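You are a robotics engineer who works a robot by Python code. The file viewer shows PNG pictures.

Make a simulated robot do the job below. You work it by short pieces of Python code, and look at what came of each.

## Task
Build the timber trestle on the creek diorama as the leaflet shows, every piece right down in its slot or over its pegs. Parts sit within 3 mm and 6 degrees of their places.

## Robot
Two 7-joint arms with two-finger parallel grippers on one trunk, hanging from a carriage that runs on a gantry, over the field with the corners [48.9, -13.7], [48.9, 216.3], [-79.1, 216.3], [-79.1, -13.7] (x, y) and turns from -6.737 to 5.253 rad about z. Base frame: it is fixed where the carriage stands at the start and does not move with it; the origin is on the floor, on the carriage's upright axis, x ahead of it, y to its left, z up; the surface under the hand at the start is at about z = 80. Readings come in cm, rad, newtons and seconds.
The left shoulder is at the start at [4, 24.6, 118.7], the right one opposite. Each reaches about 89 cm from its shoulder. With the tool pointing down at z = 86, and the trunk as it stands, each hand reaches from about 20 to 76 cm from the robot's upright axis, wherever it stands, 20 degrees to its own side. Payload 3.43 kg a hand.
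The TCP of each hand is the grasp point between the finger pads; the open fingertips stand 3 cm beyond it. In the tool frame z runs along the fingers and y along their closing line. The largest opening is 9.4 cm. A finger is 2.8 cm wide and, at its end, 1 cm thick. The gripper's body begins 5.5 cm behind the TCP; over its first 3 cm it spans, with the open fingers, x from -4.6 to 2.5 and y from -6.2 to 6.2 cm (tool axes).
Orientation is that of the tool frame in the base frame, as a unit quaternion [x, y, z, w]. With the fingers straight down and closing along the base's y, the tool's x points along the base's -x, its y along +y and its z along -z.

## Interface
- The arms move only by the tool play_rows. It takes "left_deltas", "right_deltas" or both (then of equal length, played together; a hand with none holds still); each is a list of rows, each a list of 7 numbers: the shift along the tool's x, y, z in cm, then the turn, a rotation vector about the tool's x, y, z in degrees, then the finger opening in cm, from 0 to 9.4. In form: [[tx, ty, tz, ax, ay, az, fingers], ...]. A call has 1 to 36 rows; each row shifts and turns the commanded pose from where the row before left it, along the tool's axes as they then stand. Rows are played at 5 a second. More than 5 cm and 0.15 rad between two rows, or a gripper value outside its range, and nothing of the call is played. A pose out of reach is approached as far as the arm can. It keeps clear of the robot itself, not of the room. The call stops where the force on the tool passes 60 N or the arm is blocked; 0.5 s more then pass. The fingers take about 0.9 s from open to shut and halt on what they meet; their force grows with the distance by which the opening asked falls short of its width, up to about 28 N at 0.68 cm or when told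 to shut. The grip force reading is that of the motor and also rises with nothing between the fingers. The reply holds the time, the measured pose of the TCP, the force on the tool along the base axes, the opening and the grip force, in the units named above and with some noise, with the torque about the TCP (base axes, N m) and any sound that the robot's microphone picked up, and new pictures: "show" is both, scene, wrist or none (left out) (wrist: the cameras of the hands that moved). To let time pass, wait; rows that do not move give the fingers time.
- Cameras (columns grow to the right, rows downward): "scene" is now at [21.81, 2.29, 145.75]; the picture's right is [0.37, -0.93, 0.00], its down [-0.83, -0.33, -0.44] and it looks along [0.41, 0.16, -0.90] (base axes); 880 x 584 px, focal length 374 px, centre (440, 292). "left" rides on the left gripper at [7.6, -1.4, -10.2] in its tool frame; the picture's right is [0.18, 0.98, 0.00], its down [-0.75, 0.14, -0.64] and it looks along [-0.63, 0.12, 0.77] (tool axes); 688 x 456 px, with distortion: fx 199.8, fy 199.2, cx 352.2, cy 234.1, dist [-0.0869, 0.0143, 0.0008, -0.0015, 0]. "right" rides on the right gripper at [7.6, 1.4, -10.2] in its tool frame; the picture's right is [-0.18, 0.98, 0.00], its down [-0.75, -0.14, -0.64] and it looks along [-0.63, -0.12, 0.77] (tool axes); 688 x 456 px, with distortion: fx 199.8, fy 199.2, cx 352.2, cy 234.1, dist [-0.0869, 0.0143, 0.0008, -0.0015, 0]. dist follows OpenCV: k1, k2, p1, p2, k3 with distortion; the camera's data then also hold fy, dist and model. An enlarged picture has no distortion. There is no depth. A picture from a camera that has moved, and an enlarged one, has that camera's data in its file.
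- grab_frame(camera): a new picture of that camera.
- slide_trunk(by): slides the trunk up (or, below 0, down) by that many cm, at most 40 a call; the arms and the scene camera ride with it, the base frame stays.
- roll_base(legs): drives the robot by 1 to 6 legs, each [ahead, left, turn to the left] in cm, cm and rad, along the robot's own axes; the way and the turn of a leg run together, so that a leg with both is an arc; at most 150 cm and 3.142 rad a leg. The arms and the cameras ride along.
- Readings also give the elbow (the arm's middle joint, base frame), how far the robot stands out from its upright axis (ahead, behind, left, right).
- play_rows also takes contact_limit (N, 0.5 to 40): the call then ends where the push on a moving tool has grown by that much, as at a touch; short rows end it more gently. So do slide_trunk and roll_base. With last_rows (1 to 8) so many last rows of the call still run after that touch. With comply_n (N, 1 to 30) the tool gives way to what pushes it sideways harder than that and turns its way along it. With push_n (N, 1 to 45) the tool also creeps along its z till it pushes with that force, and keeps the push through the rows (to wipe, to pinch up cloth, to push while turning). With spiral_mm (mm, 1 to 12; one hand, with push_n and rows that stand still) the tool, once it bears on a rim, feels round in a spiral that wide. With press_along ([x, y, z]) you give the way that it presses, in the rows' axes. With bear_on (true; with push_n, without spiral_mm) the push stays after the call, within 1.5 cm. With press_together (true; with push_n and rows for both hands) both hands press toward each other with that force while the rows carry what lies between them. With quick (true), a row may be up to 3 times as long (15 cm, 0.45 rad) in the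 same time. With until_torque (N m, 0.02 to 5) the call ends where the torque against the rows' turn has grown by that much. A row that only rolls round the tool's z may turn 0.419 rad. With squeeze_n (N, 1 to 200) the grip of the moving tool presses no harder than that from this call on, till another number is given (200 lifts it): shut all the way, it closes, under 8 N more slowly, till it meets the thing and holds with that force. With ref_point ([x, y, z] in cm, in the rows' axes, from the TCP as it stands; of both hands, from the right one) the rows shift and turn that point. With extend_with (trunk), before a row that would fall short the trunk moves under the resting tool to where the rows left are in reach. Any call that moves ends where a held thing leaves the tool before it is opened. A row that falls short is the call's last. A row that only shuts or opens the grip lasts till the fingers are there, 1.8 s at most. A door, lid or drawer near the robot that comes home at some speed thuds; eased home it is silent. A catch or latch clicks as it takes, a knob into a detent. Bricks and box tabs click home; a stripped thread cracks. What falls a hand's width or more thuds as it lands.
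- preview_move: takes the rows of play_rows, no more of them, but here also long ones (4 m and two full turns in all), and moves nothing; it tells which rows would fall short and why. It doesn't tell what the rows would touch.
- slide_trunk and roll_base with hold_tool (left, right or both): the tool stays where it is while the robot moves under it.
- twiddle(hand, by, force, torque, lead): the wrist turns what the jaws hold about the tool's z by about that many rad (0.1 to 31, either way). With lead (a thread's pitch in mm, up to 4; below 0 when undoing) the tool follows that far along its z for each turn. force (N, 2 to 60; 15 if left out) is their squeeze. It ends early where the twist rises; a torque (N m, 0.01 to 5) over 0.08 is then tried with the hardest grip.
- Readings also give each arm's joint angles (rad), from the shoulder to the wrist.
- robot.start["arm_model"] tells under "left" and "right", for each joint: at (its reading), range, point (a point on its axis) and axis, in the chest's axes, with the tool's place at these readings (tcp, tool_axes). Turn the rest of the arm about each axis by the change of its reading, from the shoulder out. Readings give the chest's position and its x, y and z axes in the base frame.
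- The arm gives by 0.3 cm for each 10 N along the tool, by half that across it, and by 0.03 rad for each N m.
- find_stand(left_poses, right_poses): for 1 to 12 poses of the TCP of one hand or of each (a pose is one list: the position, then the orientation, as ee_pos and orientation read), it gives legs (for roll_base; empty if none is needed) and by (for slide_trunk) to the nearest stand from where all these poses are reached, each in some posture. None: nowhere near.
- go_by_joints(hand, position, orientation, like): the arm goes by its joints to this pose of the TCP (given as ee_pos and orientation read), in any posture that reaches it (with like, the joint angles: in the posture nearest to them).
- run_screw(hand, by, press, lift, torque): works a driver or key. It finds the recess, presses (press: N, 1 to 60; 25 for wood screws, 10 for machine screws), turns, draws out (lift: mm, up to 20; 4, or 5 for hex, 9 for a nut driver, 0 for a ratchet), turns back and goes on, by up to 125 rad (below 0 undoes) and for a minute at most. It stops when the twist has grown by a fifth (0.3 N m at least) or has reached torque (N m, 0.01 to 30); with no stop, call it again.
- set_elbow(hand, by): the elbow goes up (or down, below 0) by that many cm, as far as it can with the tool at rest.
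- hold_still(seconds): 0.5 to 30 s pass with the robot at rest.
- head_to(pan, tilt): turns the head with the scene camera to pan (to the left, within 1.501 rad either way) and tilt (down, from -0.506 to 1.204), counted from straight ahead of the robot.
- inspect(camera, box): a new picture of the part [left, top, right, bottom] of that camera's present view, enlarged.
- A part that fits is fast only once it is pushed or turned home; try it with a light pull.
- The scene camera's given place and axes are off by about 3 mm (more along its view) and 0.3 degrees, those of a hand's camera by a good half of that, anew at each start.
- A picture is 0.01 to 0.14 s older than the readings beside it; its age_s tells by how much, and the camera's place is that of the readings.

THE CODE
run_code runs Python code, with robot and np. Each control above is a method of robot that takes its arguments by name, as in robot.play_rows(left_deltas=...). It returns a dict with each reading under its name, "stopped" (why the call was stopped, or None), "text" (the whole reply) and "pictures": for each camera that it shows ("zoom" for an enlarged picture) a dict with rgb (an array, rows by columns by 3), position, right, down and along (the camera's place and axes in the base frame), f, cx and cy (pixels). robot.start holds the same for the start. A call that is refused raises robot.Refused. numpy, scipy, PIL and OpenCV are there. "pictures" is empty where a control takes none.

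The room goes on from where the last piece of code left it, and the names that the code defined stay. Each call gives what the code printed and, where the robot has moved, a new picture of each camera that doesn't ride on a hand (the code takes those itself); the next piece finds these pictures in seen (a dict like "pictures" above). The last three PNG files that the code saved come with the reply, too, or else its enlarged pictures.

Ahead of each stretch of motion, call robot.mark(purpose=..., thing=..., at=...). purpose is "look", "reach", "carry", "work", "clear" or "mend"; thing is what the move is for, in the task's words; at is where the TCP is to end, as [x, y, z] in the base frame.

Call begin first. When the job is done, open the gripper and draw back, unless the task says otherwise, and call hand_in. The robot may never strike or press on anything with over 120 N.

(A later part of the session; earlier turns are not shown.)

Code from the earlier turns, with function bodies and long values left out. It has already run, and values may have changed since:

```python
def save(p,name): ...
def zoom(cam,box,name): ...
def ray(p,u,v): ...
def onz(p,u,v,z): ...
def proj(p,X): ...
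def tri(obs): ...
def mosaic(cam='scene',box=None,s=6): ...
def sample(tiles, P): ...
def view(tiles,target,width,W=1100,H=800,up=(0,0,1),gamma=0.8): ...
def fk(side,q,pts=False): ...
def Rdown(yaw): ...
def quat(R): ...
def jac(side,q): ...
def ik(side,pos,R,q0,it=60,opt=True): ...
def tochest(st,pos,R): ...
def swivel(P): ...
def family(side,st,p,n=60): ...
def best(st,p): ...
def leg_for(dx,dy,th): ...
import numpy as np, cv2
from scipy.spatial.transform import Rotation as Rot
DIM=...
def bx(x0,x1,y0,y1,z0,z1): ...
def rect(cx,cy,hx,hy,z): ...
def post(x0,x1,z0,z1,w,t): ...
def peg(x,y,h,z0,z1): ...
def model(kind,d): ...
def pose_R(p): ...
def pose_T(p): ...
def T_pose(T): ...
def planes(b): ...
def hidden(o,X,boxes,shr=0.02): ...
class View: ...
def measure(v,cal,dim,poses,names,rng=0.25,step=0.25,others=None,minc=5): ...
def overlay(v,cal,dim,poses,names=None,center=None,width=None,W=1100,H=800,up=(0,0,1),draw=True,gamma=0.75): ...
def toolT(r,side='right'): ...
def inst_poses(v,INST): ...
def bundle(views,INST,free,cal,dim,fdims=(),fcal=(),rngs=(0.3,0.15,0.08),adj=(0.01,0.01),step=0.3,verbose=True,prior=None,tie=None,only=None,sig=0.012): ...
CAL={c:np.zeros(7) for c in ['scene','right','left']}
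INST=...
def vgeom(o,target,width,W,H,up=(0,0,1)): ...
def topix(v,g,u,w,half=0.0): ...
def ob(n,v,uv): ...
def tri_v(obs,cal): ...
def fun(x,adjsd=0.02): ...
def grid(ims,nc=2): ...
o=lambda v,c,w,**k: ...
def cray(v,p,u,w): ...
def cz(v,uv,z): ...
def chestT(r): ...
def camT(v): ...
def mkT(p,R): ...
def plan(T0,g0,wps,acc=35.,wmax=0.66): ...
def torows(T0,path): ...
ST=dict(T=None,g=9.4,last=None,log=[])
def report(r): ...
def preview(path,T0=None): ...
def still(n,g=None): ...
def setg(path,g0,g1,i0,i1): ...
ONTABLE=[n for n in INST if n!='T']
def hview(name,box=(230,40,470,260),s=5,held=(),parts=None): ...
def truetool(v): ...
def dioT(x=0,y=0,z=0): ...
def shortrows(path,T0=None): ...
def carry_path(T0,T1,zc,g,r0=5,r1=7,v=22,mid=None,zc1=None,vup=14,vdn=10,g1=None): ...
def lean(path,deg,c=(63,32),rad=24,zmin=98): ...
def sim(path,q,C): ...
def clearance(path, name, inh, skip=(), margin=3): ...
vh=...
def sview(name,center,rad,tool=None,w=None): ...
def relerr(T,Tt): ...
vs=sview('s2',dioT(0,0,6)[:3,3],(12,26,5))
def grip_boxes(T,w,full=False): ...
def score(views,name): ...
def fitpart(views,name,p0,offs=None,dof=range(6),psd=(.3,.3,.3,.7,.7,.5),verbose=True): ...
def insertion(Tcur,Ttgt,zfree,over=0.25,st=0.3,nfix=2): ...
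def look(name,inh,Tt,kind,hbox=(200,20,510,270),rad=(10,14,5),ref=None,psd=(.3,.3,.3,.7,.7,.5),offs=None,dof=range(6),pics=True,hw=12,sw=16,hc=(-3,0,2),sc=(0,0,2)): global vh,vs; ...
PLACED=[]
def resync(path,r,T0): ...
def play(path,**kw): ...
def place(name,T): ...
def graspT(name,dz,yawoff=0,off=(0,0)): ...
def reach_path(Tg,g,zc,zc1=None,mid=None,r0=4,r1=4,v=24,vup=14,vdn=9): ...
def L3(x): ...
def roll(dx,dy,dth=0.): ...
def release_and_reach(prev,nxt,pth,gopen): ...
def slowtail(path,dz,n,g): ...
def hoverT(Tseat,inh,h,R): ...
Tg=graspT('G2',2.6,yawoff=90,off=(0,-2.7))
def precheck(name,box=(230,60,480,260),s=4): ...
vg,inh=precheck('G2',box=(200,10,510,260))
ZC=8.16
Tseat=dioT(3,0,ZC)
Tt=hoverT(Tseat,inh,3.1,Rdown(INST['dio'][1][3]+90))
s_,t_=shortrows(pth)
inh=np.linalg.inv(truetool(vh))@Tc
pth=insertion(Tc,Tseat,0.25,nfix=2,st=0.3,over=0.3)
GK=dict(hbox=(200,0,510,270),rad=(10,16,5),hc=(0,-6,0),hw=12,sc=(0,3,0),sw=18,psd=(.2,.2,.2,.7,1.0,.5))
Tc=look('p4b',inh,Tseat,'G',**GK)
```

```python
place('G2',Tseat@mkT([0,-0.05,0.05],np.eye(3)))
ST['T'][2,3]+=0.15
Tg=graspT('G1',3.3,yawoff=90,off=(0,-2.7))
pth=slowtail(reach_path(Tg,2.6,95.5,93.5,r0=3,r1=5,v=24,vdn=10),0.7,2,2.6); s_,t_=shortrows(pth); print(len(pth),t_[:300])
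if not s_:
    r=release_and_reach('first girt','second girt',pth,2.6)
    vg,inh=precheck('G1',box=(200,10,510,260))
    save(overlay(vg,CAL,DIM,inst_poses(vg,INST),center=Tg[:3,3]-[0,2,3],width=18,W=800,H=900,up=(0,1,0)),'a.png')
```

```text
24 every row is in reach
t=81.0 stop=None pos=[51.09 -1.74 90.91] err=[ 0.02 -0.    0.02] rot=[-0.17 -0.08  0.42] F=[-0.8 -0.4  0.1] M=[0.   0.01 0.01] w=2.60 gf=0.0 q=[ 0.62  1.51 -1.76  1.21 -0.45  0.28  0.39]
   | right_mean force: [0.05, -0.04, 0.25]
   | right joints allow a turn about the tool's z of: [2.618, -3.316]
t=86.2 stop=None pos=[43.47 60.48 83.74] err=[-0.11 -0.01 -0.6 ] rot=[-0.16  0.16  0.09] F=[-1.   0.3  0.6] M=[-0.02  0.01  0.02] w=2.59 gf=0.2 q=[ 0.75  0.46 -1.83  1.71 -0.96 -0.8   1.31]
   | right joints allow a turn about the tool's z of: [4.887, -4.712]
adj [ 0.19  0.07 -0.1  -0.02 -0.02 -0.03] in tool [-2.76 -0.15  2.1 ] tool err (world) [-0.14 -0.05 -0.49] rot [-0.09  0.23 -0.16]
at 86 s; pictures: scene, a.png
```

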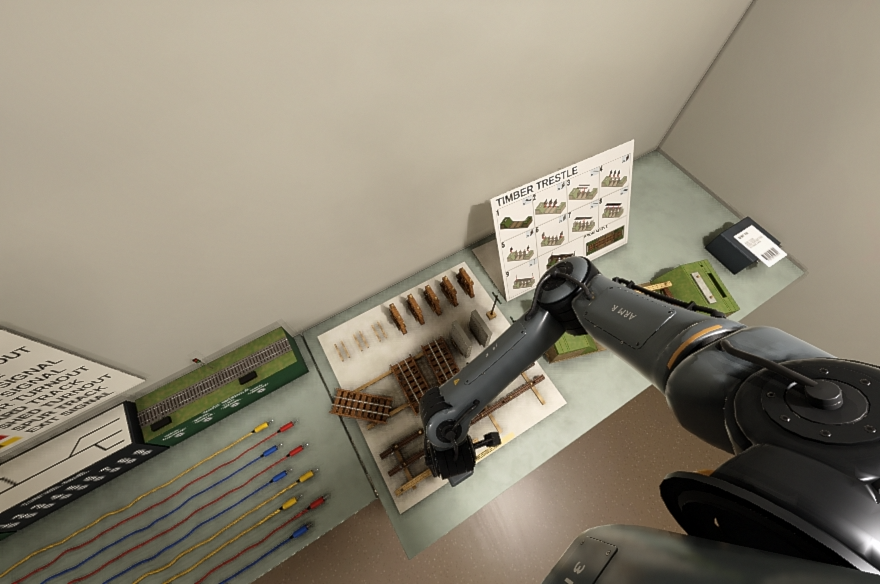

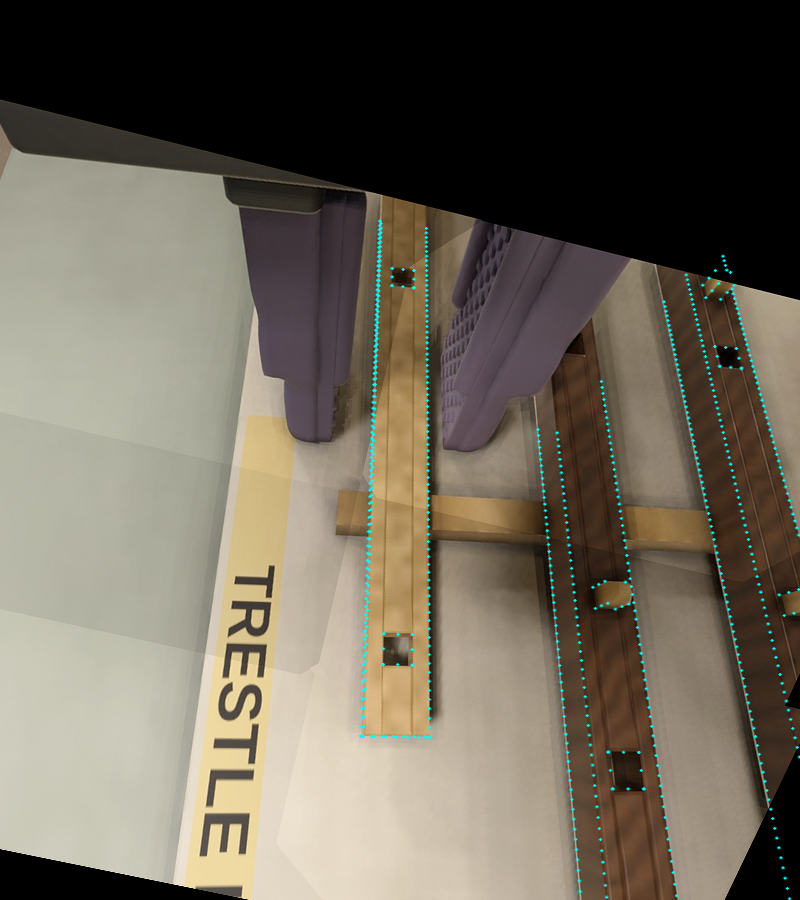

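```python
ST['T'][2,3]-=0.35
inh[1,3]=0
Tseat=dioT(-3,0,ZC+0.05)
Tt=hoverT(Tseat,inh,3.1,Rdown(INST['dio'][1][3]+90))
pth=slowtail(carry_path(ST['T'],Tt,g=0,zc=94,zc1=96,mid=[[44,36,96.5]],v=22,r0=4,r1=2.5),0.9,3,0)
print(clearance(pth,'G1',inh)); s_,t_=shortrows(pth); print(len(pth),s_,t_[:200])
if not s_:
    r=play(still(1,0.0))
    if 0.8<r['right_grip_width']<1.4:
        robot.mark(purpose='carry',thing='second girt',at=L3(Tt[:3,3]-[0,0,3.1]))
        r=play(pth); ONTABLE.remove('G1')
        Tc=look('p5',inh,Tseat,'G',**GK)
        print('tool err',relerr(truetool(vh),ST['T']))
```

```text
2.8S1 2.8S1 3.6S1 5.4S1 7.5S1 8.6S1 9.1S1 9.4S1 9.8S1 8.4dio 7.5dio 6.8dio 6.2dio 5.8dio 5.6dio 4.7L2 4.1L2 3.7L2 3.4L2 2.1L2 1.5L2 1.2L2 0.9L2 0.6L2
24 [] every row is in reach
t=87.4 stop=None pos=[43.53 60.52 83.86] err=[-0.05  0.03 -0.13] rot=[-0.16  0.16  0.09] F=[-0.8  0.8  0.9] M=[-0.03  0.    0.02] w=1.10 gf=18.5 q=[ 0.75  0.46 -1.83  1.7  -0.96 -0.8   1.31]
   | right_mean force: [-0.04, -0.26, 0.3]
   | right joints allow a turn about the tool's z of: [4.887, -4.712]
t=92.5 stop=None pos=[45.39  0.16 92.95] err=[0.04 0.05 0.12] rot=[0.12 0.23 0.13] F=[0.  1.2 0.6] M=[ 0.    0.   -0.02] w=1.10 gf=18.4 q=[ 0.69  1.67 -1.91  1.46 -0.36  0.18  0.41]
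   | right joints allow a turn about the tool's z of: [2.618, -3.316]
adj [ 0.02  0.06 -0.01 -0.09  0.31  0.02] [-0.02 -0.01 -0.04 -0.    0.   -0.02]
    [137. 217.] [-0.03 -0.    0.04 -0.12 -0.03  0.22]
    [137. 217.] [-0.03 -0.    0.05 -0.12 -0.03  0.22]
    [114. 209.] [-0.01 -0.07 -0.04 -0.29 -0.01  0.13]
    [100. 177.] [-0.02  0.21  0.   -0.72 -0.07  0.08]
    [105.  70.] [ 0.08 -0.    0.04 -0.07 -0.05 -0.5 ]
err [ 0.01  0.01  2.37 -0.16 -0.26  0.08] sd [0.006, 0.006, 0.023, 0.035, 0.157, 0.44]
tool err [-0.03 -0.03 -0.14  0.14  0.28 -0.02]
at 93 s; pictures: scene, a.png
```

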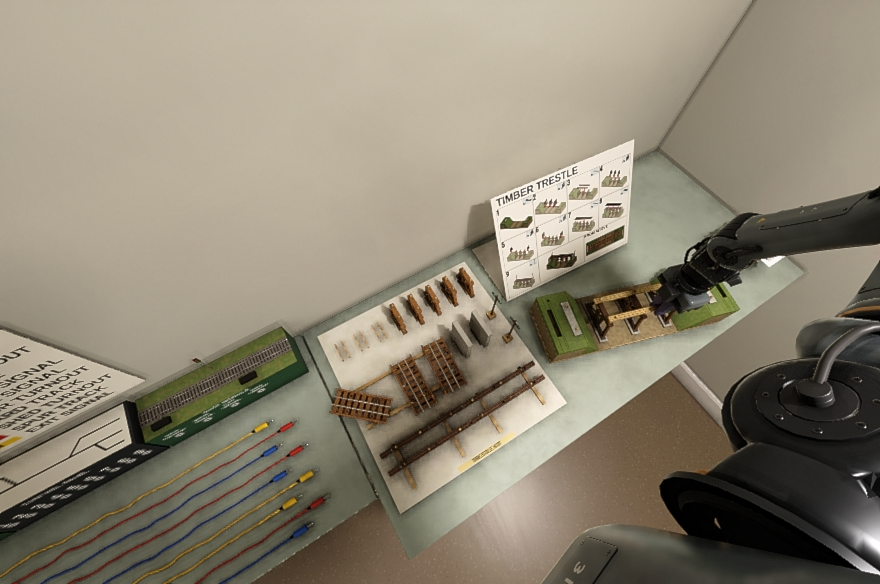

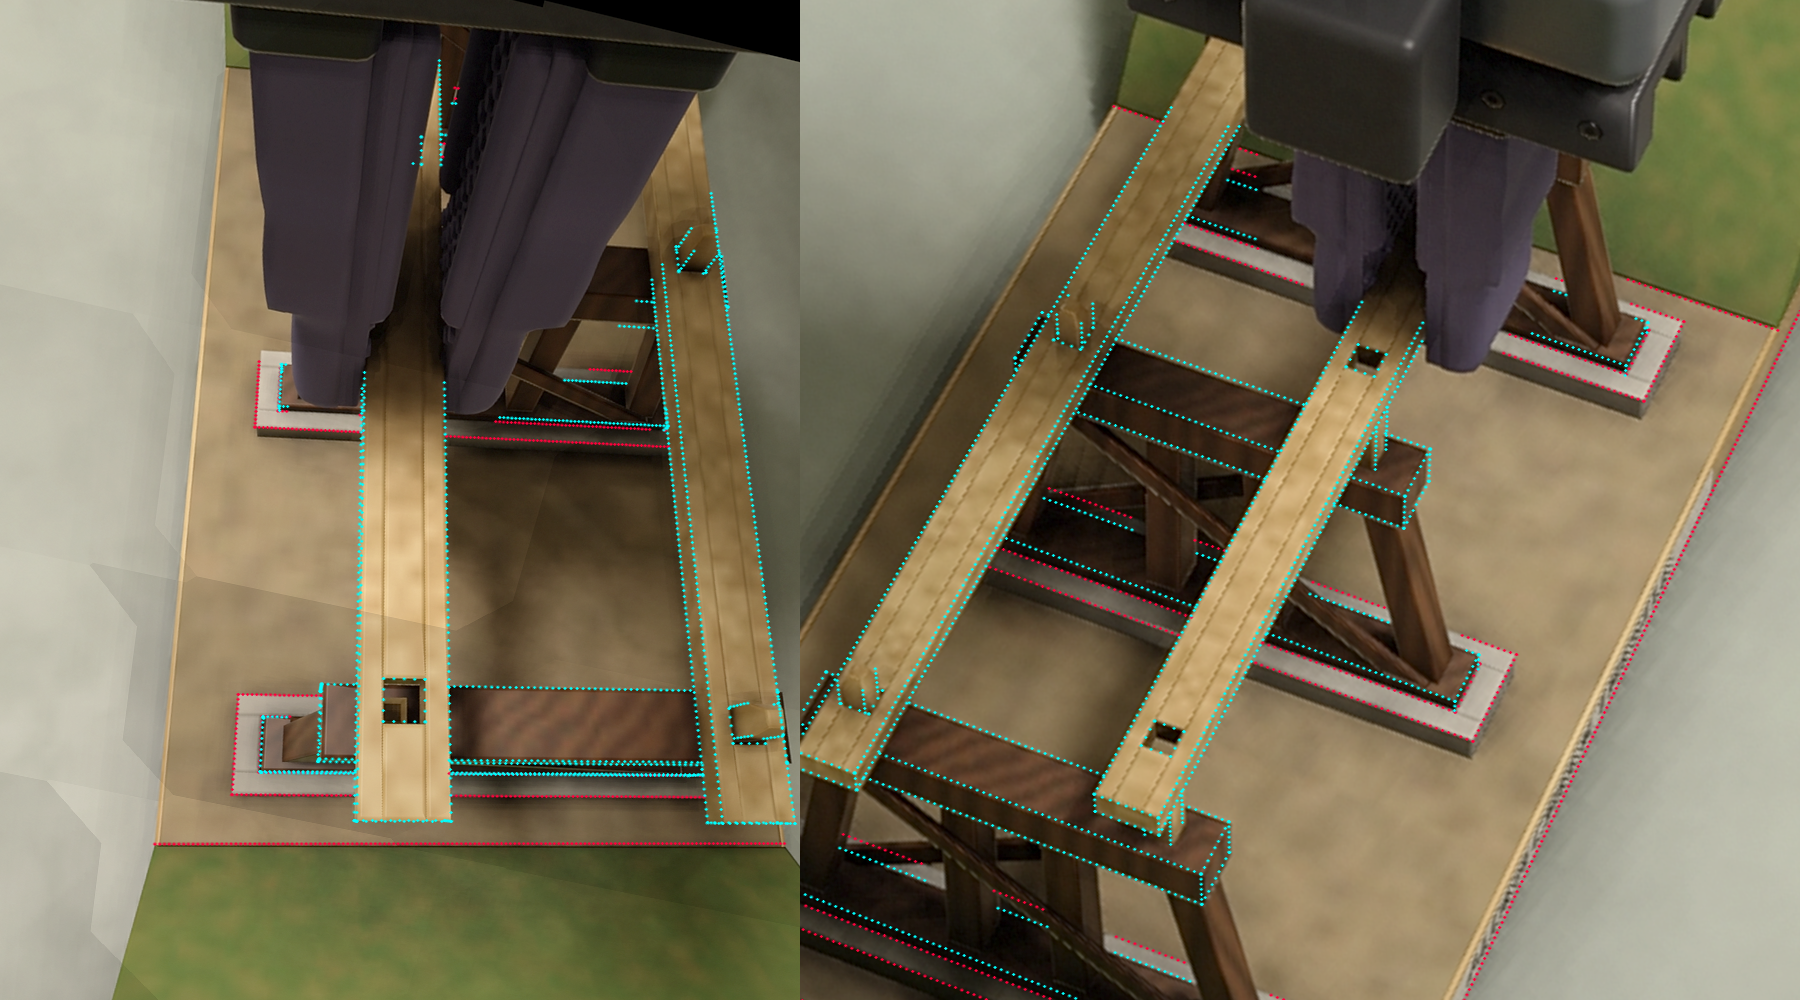

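```python
inh=np.linalg.inv(truetool(vh))@Tc
pth=insertion(Tc,Tseat,0.4,nfix=2,st=0.3,over=0.3)
r=play(pth,contact_limit=10)
Tc=look('p5b',inh,Tseat,'G',**GK); print('tool err',relerr(truetool(vh),ST['T']))
```

```text
t=95.1 stop=stopped in row 10 (right hand): the force on the tool changed by as much as was asked; the commanded pose now lies on the row's line, as far along as the tool got pos=[45.27  0.11 90.56] err=[-0.08  0.02  0.  ] rot=[-0.12  0.03  0.21] F=[0.9 0.6 0.3] M=[ 0.01 -0.01 -0.01] w=1.10 gf=18.4 q=[ 0.66  1.6  -1.94  1.39 -0.3   0.19  0.44]
   | right joints allow a turn about the tool's z of: [2.443, -3.316]
   | stopped in row 10 (right hand): the force on the tool changed by as much as was asked; the commanded pose now lies on the row's line, as far along as the tool got
adj [-0.01 -0.04 -0.09 -0.01  0.08 -0.21] [-0.02 -0.01 -0.04 -0.    0.   -0.01]
    [138. 206.] [-0.01 -0.   -0.11  0.1  -0.01  0.2 ]
    [136. 205.] [-0.01 -0.   -0.11  0.14 -0.02  0.22]
    [136. 205.] [-0.01 -0.   -0.12  0.14 -0.04  0.21]
    [136. 205.] [-0.01 -0.   -0.12  0.15 -0.03  0.21]
    [113.  77.] [ 0.07 -0.   -0.08 -0.   -0.13 -0.34]
err [-0.02  0.01 -0.04  0.1   0.1   0.27] sd [0.007, 0.007, 0.031, 0.038, 0.188, 0.445]
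tool err [-0.04 -0.04 -0.1   0.03  0.29 -0.09]
at 95 s; pictures: scene, a.png
```

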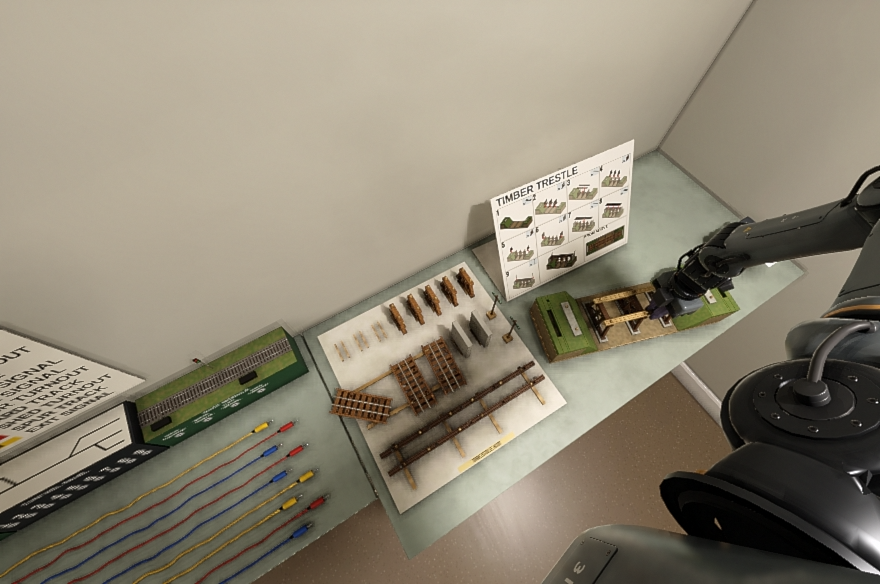

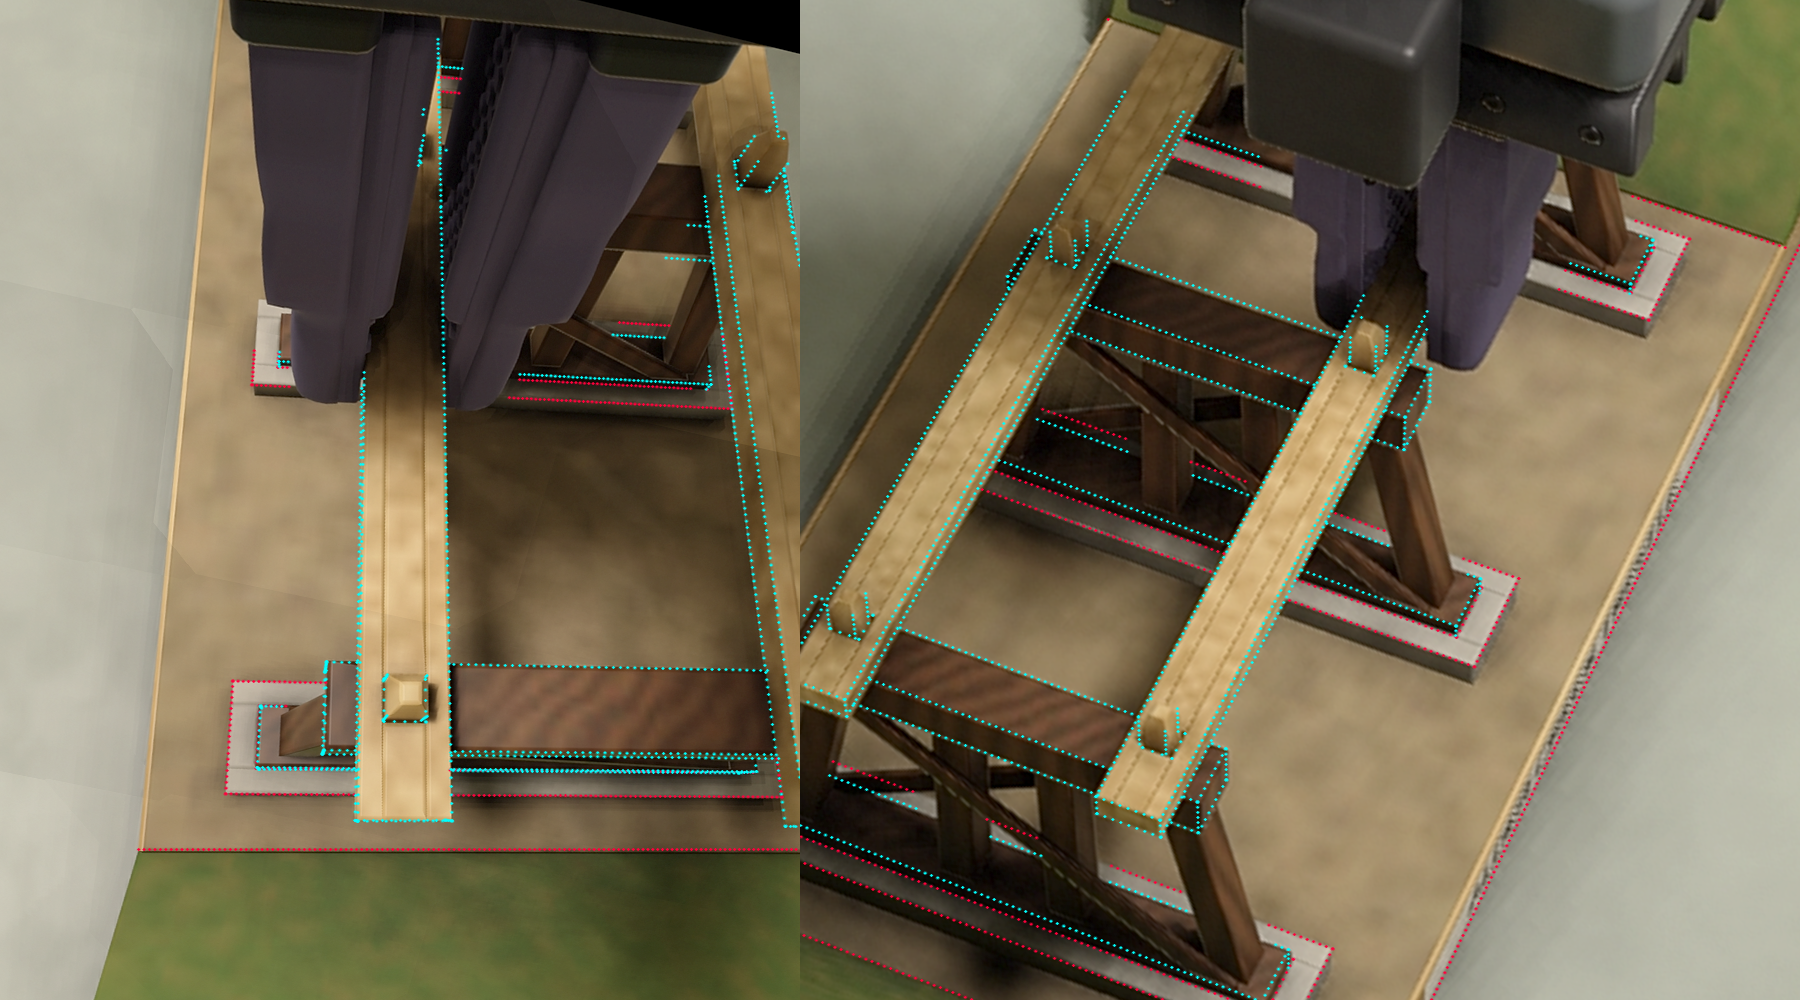

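```python
place('G1',Tc)
def grasp_bent(name,prev,nxt,gopen=3.2,gprev=None,zc=98,zc1=96,mid=None,H=None):
    global Tg,vg,inh
    Tg=graspT(name,(H or DIM['UH'])+1.2+0.7)
    pth=slowtail(reach_path(Tg,gopen,zc,zc1,mid=mid,r0=3,r1=4,v=24,vdn=10),0.7,2,gopen); s_,t_=shortrows(pth); print(len(pth),t_[:300])
    if s_: return False
    r=release_and_reach(prev,nxt,pth,gprev or gopen)
    vg,inh=precheck(name)
    save(overlay(vg,CAL,DIM,inst_poses(vg,INST),center=Tg[:3,3]-[2,0,3],width=16,W=800,H=700,up=(1,0,0)),'b.png')
    return True
grasp_bent('U1','second girt','first upper bent',gprev=2.6,zc=96.5,zc1=96,mid=[[64,31,98.5]])
```

```text
24 every row is in reach
t=95.7 stop=None pos=[45.47  0.25 90.64] err=[0.12 0.16 0.08] rot=[-0.12  0.03  0.21] F=[-0.5  0.2 -0.2] M=[ 0.02  0.05 -0.01] w=2.63 gf=0.1 q=[ 0.66  1.6  -1.94  1.39 -0.3   0.19  0.44]
   | right_mean force: [-0.19, -0.32, 0.22]
   | right joints allow a turn about the tool's z of: [2.443, -3.316]
t=100.9 stop=None pos=[78.66 54.49 87.96] err=[-0.04  0.27 -0.1 ] rot=[-0.11  0.46 -0.09] F=[-0.1 -1.2  0.9] M=[0.01 0.01 0.  ] w=3.19 gf=0.0 q=[ 1.02  0.3  -1.52  0.67 -1.09 -0.23  2.09]
   | right joints allow a turn about the tool's z of: [5.236, -5.76]
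adj [-0.08 -0.01 -0.12 -0.01 -0.14 -0.05] in tool [-0.28 -0.22  7.06] tool err (world) [-0.22  0.24 -0.08] rot [ 0.12  0.45 -0.02]
at 101 s; pictures: scene, b.png
```

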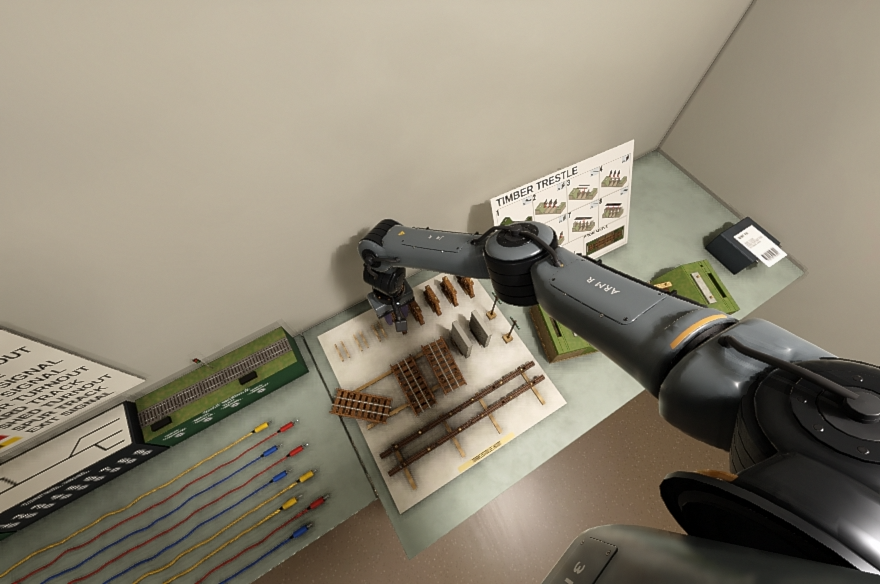

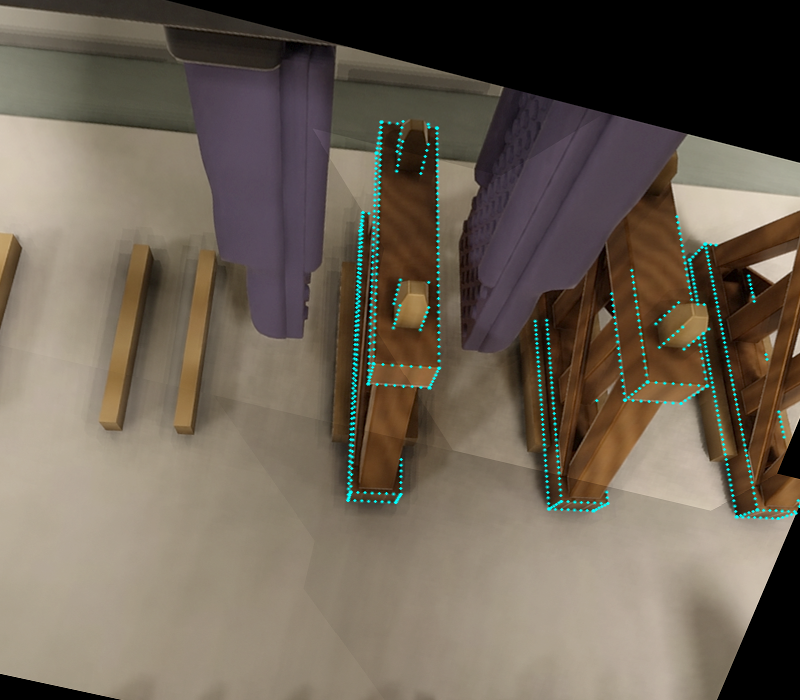

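```python
ZU=8.81
def close_on(inh,w=1.2,gmid=None):
    """centre the pads on the part while shutting"""
    dy=inh[1,3]
    if abs(dy)>0.08:
        T=ST['T']@mkT([0,dy,0],np.eye(3)); r=play([(T,gmid or w+0.7),(T,0.0)])
    else: r=play(still(1,0.0))
    inh[1,3]=0; return w-0.4<r['right_grip_width']<w+0.2
def blend(Tc,k=0.5):
    """the part's pose as it will be once part of the arm's passing error has gone"""
    Tv=truetool(vh); G=np.linalg.inv(Tv)@Tc; e=relerr(Tv,ST['T'])
    e[[0,1,3,4,5]]*=k
    return ST['T']@mkT(e[:3],Rot.from_rotvec(np.radians(e[3:])).as_matrix())@G
UK=dict(hc=(-2,0,1),hw=11,sc=(0,0,1.5),sw=14)
def carry_bent(name,thing,Tseat,hov,zc,zc1,mid,K=UK,r1=4,v=22):
    global Tc,pth
    i2=inh.copy(); i2[1,3]=0
    Tt=hoverT(Tseat,i2,hov+0.8,Rdown(INST['dio'][1][3]))
    mk=lambda: slowtail(carry_path(ST['T'],Tt,g=0,zc=zc,zc1=zc1,mid=mid,v=v,r0=4,r1=r1),0.8,3,0)
    pth=mk(); print(clearance(pth,name,i2)); s_,t_=shortrows(pth); print(len(pth),s_,t_[:200])
    if s_: return
    if not close_on(inh): return
    pth=mk(); s_,t_=shortrows(pth)
    if s_: print(t_); return
    robot.mark(purpose='carry',thing=thing,at=L3(Tt[:3,3]-[0,0,hov+0.8]))
    r=play(pth); ONTABLE.remove(name)
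    Tc=look(name,inh,Tseat,INST[name][0],**K); print('tool err',relerr(truetool(vh),ST['T']))
Tseat=dioT(0,-9,ZU)
carry_bent('U1','first upper bent',Tseat,1.55,99.5,100.3,[[63,31,102.3]],r1=2.5)
```

```text
4.0U2 4.0U2 4.0U2 4.0U2 4.4U2 4.7U2 4.7U2 3.5W1 3.7W1 4.0P2 2.1P2 2.1P1 3.9P1 5.4dio 4.5dio 4.6dio 3.9L3 3.9L3 3.4L2 3.4L2 3.1L1 2.0L1 1.3L1 1.1L1 0.8L1 0.6L1
26 [] every row is in reach
t=102.1 stop=None pos=[78.75 54.18 87.9 ] err=[ 0.06  0.17 -0.16] rot=[-0.11  0.46  0.03] F=[-1.4  0.5  0.8] M=[ 0.   -0.01 -0.02] w=1.11 gf=18.7 q=[ 1.02  0.3  -1.51  0.67 -1.09 -0.23  2.09]
   | right joints allow a turn about the tool's z of: [5.236, -5.76]
t=107.7 stop=None pos=[45.91 -6.47 97.74] err=[-0.16  0.19  0.  ] rot=[ 0.13  0.1  -0.18] F=[-0.1 -0.8  0. ] M=[ 0.    0.03 -0.05] w=1.11 gf=18.6 q=[ 0.71  1.73 -1.84  1.31 -0.47  0.36  1.86]
   | right joints allow a turn about the tool's z of: [1.222, -5.061]
adj [ 0.07  0.16  0.11 -0.08  0.04  0.12] [-0.   -0.02 -0.02 -0.01  0.   -0.03]
    [162. 186.] [-0.06  0.01  0.06 -0.31 -0.06 -0.05]
    [161. 187.] [-0.06  0.01  0.06 -0.33 -0.05 -0.08]
    [110. 163.] [-0.1   0.14  0.18  0.18 -0.09 -0.29]
    [ 76. 177.] [-0.02 -0.11 -0.09  0.23  0.13 -0.37]
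    [102. 108.] [ 0.13  0.    0.05 -0.23 -0.33  0.03]
err [-0.3   0.19  1.61 -0.22 -0.09 -0.23] sd [0.009, 0.009, 0.012, 0.12, 0.082, 0.106]
tool err [0.19 0.18 0.   0.03 0.42 0.16]
at 108 s; pictures: scene, a.png
```

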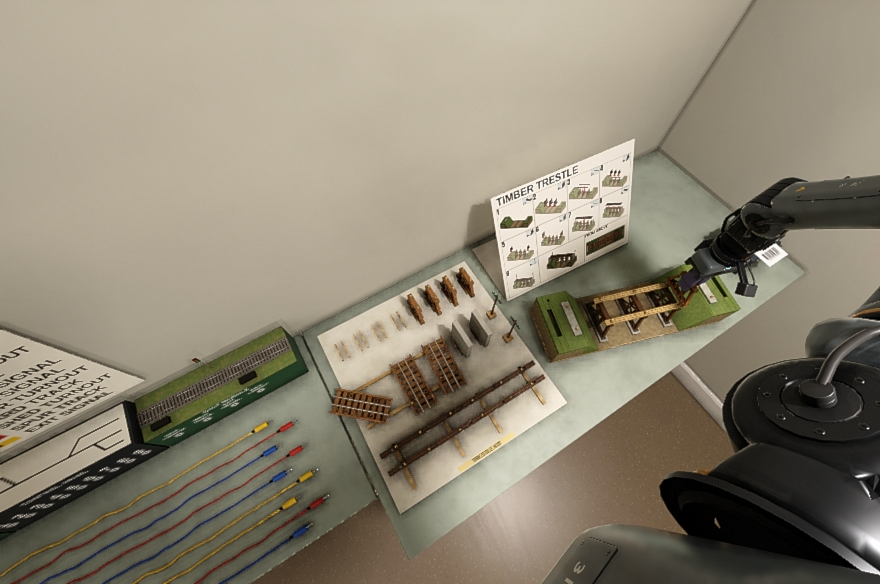

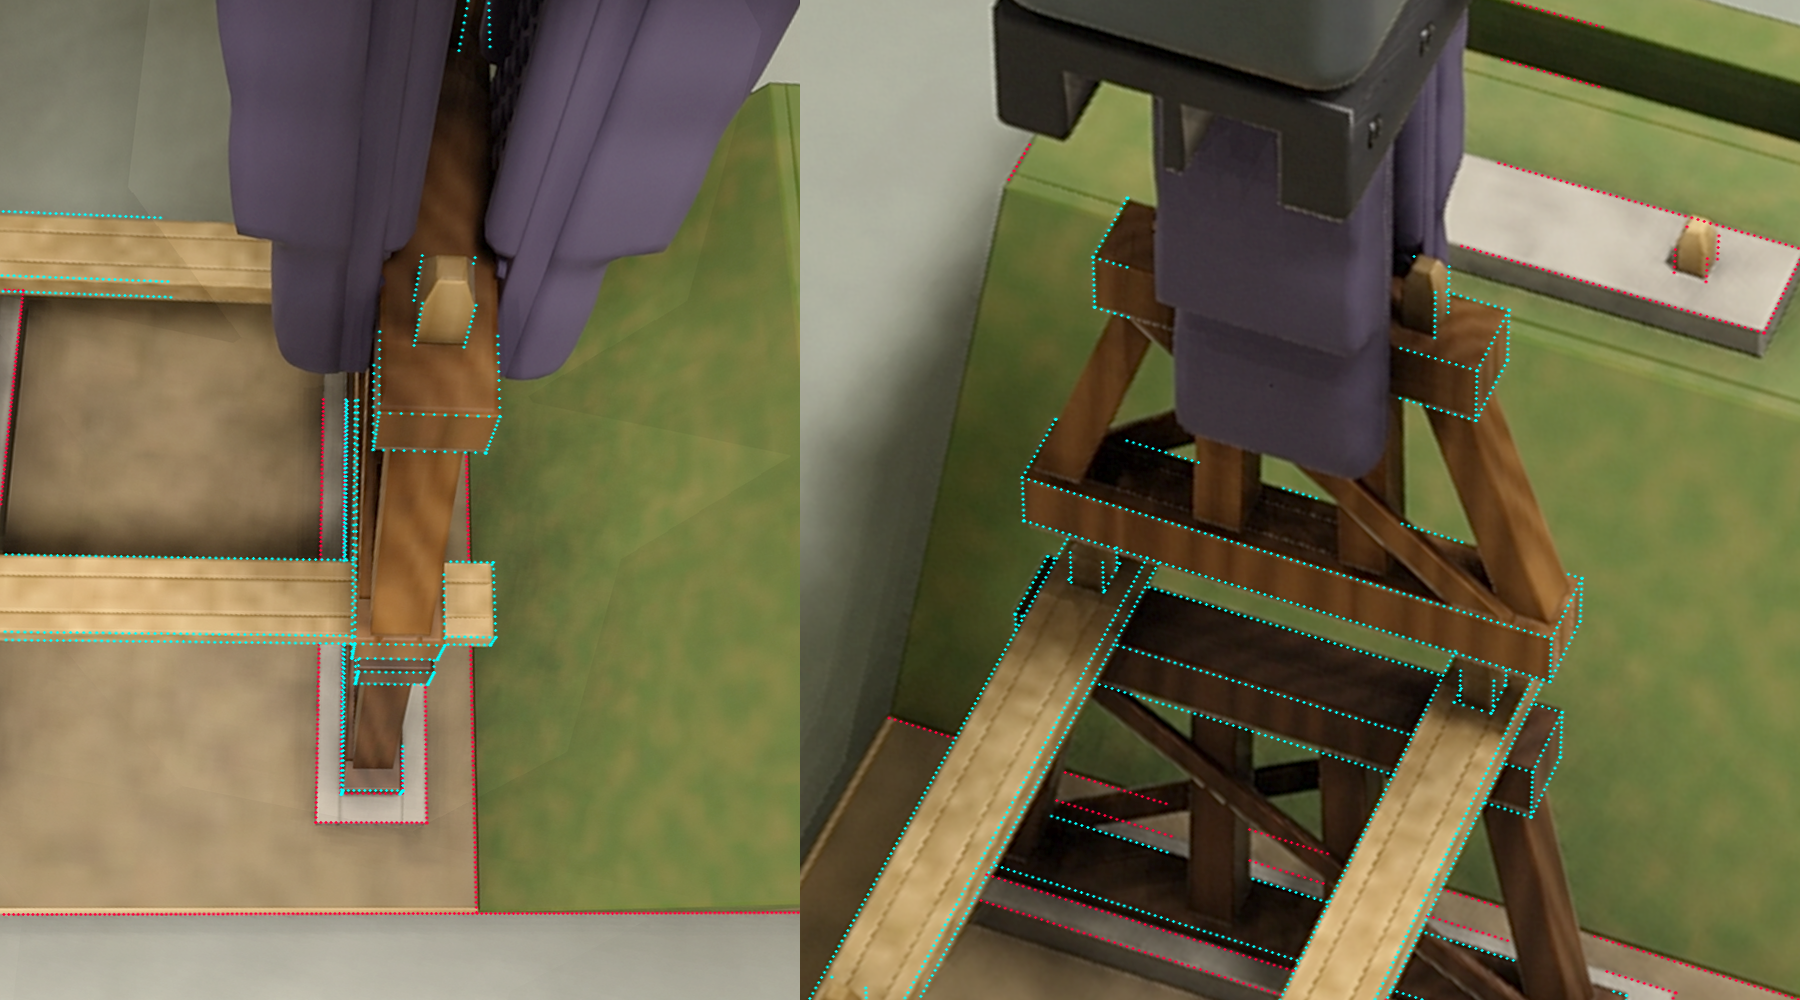

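```python
save(overlay(vh,CAL,DIM,inst_poses(vh,INST),center=dioT(0,-9,8)[:3,3],width=34,W=1600,H=1000,up=-vh.tool[:3,0]),'a.png')
def resid(v,names=None,rng=0.2):
    P=inst_poses(v,INST); M=measure(v,CAL,DIM,P,names or list(P),rng=rng,step=0.2)
    for n,m in M.items():
        E=model(INST[n][0],DIM)[0][m['ei']]; T=P[n][1]; X=(E[:,0]+(E[:,1]-E[:,0])*m['t'][:,None])@T[:3,:3].T+T[:3,3]
        r=((v.proj(X,CAL)[0]-m['uv'])*m['n']).sum(1)/m['ppc']
        print(n,' '.join('%d:%.2f(%d)'%(e,np.median(r[m['ei']==e]),(m['ei']==e).sum()) for e in np.unique(m['ei']) if (m['ei']==e).sum()>3))
resid(vh)
```

```text
dio 0:0.01(9) 2:0.01(24) 3:-0.01(11) 6:0.00(22) 7:-0.02(6) 8:-0.00(32) 9:0.10(7) 10:0.00(5) 11:-0.00(11) 12:-0.00(27) 15:-0.01(6) 16:-0.01(31) 17:0.11(11) 18:-0.01(14) 19:0.00(11) 20:0.01(28) 23:-0.01(6) 24:-0.01(94) 26:0.00(30) 27:-0.01(30) 28:-0.01(9) 29:0.00(9) 30:-0.00(26) 31:0.00(6) 32:-0.02(26) 33:0.01(6) 38:-0.00(39) 39:0.01(21) 40:-0.01(20) 41:-0.01(17) 43:-0.02(25) 69:0.02(17)
L3 2:0.01(27) 3:-0.01(15) 4:0.05(5) 6:0.15(6) 10:0.11(4) 12:0.04(9)
L2 2:-0.07(27) 3:0.02(9) 6:0.09(6) 10:0.04(4) 12:0.06(19) 14:0.09(18) 15:0.07(17) 16:-0.01(6) 18:-0.06(6) 19:0.03(4) 20:0.04(5) 22:0.01(5)
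L1 1:0.01(22) 3:0.03(22) 6:-0.01(6) 16:0.00(6) 18:-0.06(6) 20:0.01(5) 22:0.11(5)
G2 4:0.06(39) 6:0.06(38) 7:0.06(38)
G1 2:0.03(6) 4:-0.00(47) 6:0.02(46) 7:-0.00(45)
cur 1:-0.05(14) 2:-0.01(4) 3:-0.01(12) 4:0.01(6) 6:-0.06(6) 8:0.00(5) 10:0.03(5) 13:0.00(4) 14:0.01(9) 15:0.06(4) 16:-0.01(6) 18:-0.00(6) 20:-0.00(5) 22:0.05(5) 24:0.00(4) 26:-0.00(5) 27:-0.01(4) 28:0.12(4)
at 108 s; pictures: a.png
```

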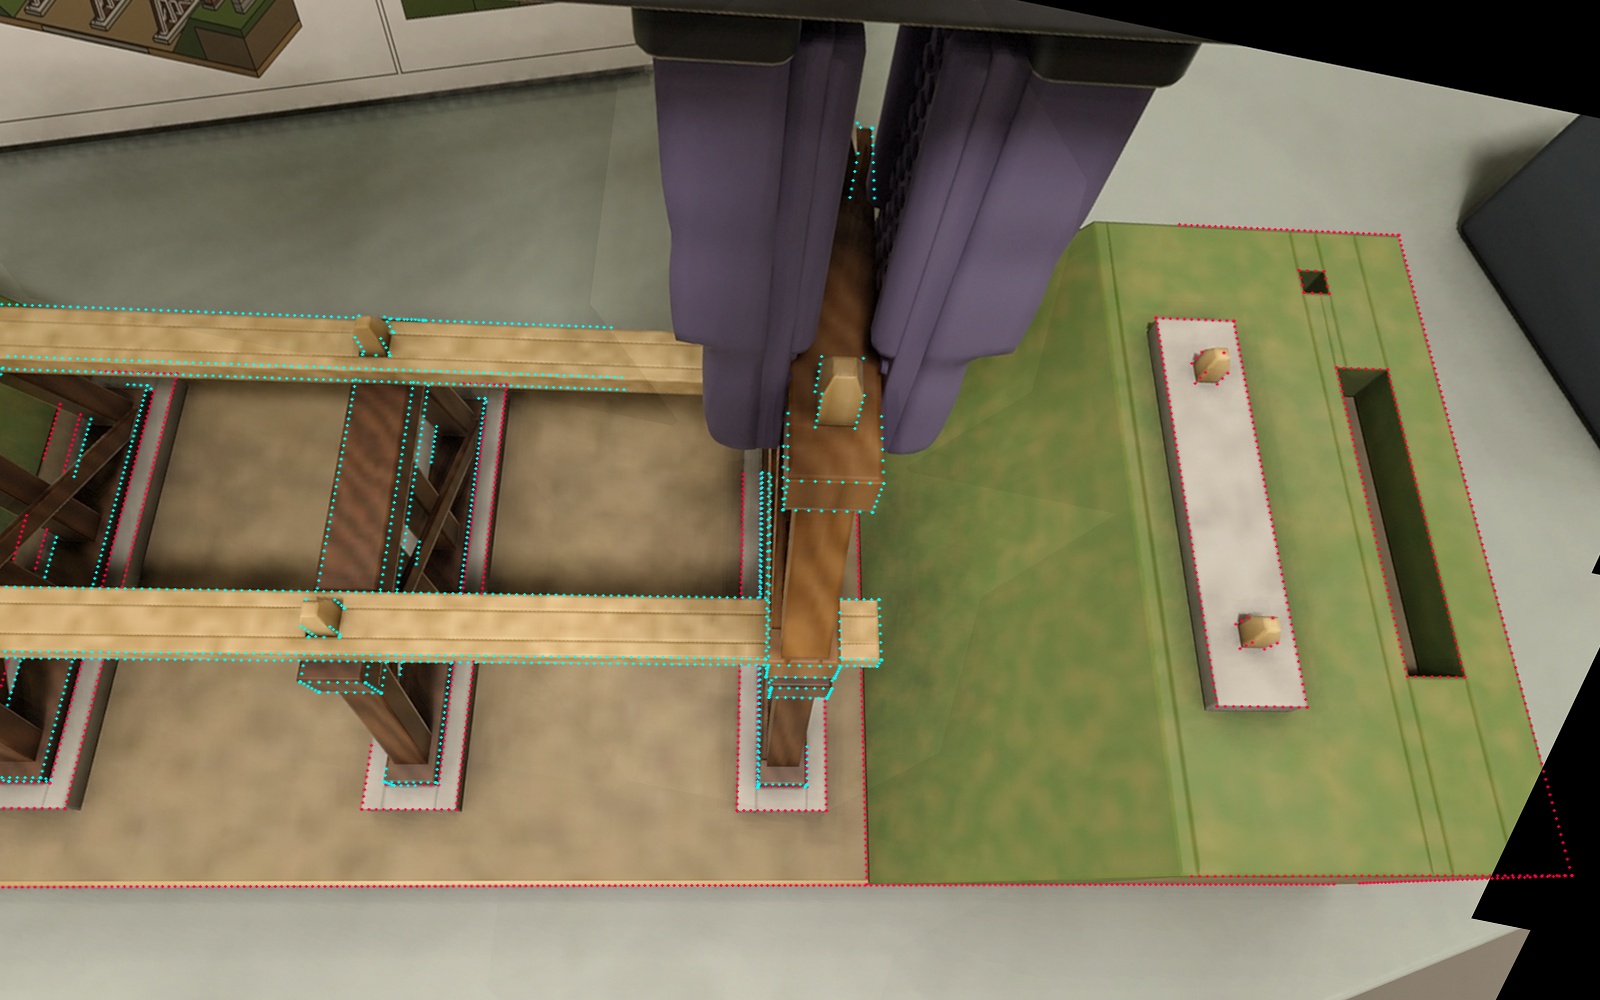

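```python
def refit(views,names,verbose=True):
    pr_={n:(INST[n][1].copy(),(.1,.1,.05,.6,.6,.3)) for n in names}
    bundle(views,INST,{n:range(6) for n in names},CAL,DIM,rngs=(0.15,0.08,0.05),adj=None,step=0.2,only=names,prior=pr_,verbose=False)
    if verbose:
        for n in names: print(n,relerr(pose_T(INST[n][1]),dioT()))
refit([vh,vs],PLACED)
def seat(name,k=0.85,zfree=0.3,lim=10,K=UK,over=0.3,st=0.3):
    global Tc,inh
    inh=np.linalg.inv(truetool(vh))@Tc
    r=play(insertion(blend(Tc,k),Tseat,zfree,nfix=2,st=st,over=over),contact_limit=lim)
    Tc=look(name+'b',inh,Tseat,INST[name][0],**K); print('tool err',relerr(truetool(vh),ST['T']))
seat('U1')
```

```text
L3 [-0.04  8.99  1.36 -0.37  0.08 -0.07]
L2 [-0.01  0.02  1.34  0.23  0.02 -0.03]
L1 [-0.01 -8.99  1.31  0.07 -0.07  0.03]
G2 [ 2.97 -0.    8.16 -0.07  0.    0.05]
G1 [-3.03  0.05  8.2   0.09  0.11  0.18]
t=109.6 stop=None pos=[46.29 -6.96 95.99] err=[ 0.01 -0.04  0.16] rot=[0.01 0.11 0.08] F=[0.2 0.3 8.5] M=[0.12 0.01 0.04] w=1.11 gf=18.7 q=[ 0.69  1.67 -1.87  1.24 -0.43  0.39  1.88]
   | right joints allow a turn about the tool's z of: [1.047, -4.887]
adj [-0.    0.03 -0.06  0.18  0.02  0.01] [-0.01  0.02  0.01  0.02 -0.01  0.  ]
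    [161. 152.] [ 0.    0.01 -0.    0.21  0.26 -0.13]
    [157. 149.] [0.03 0.02 0.01 0.22 0.05 0.01]
    [116. 153.] [-0.02  0.12  0.04  0.24  0.29  0.59]
    [117. 100.] [-0.12  0.02  0.03  0.01 -0.09 -0.  ]
    [ 65. 145.] [ 0.04 -0.13 -0.17  0.51  0.57 -0.45]
err [ 0.04 -0.12 -0.01  0.09  0.01  0.04] sd [0.009, 0.009, 0.013, 0.13, 0.082, 0.118]
tool err [ 0.15  0.04 -0.29  0.15  0.1  -0.04]
at 110 s; pictures: scene, a.png
```

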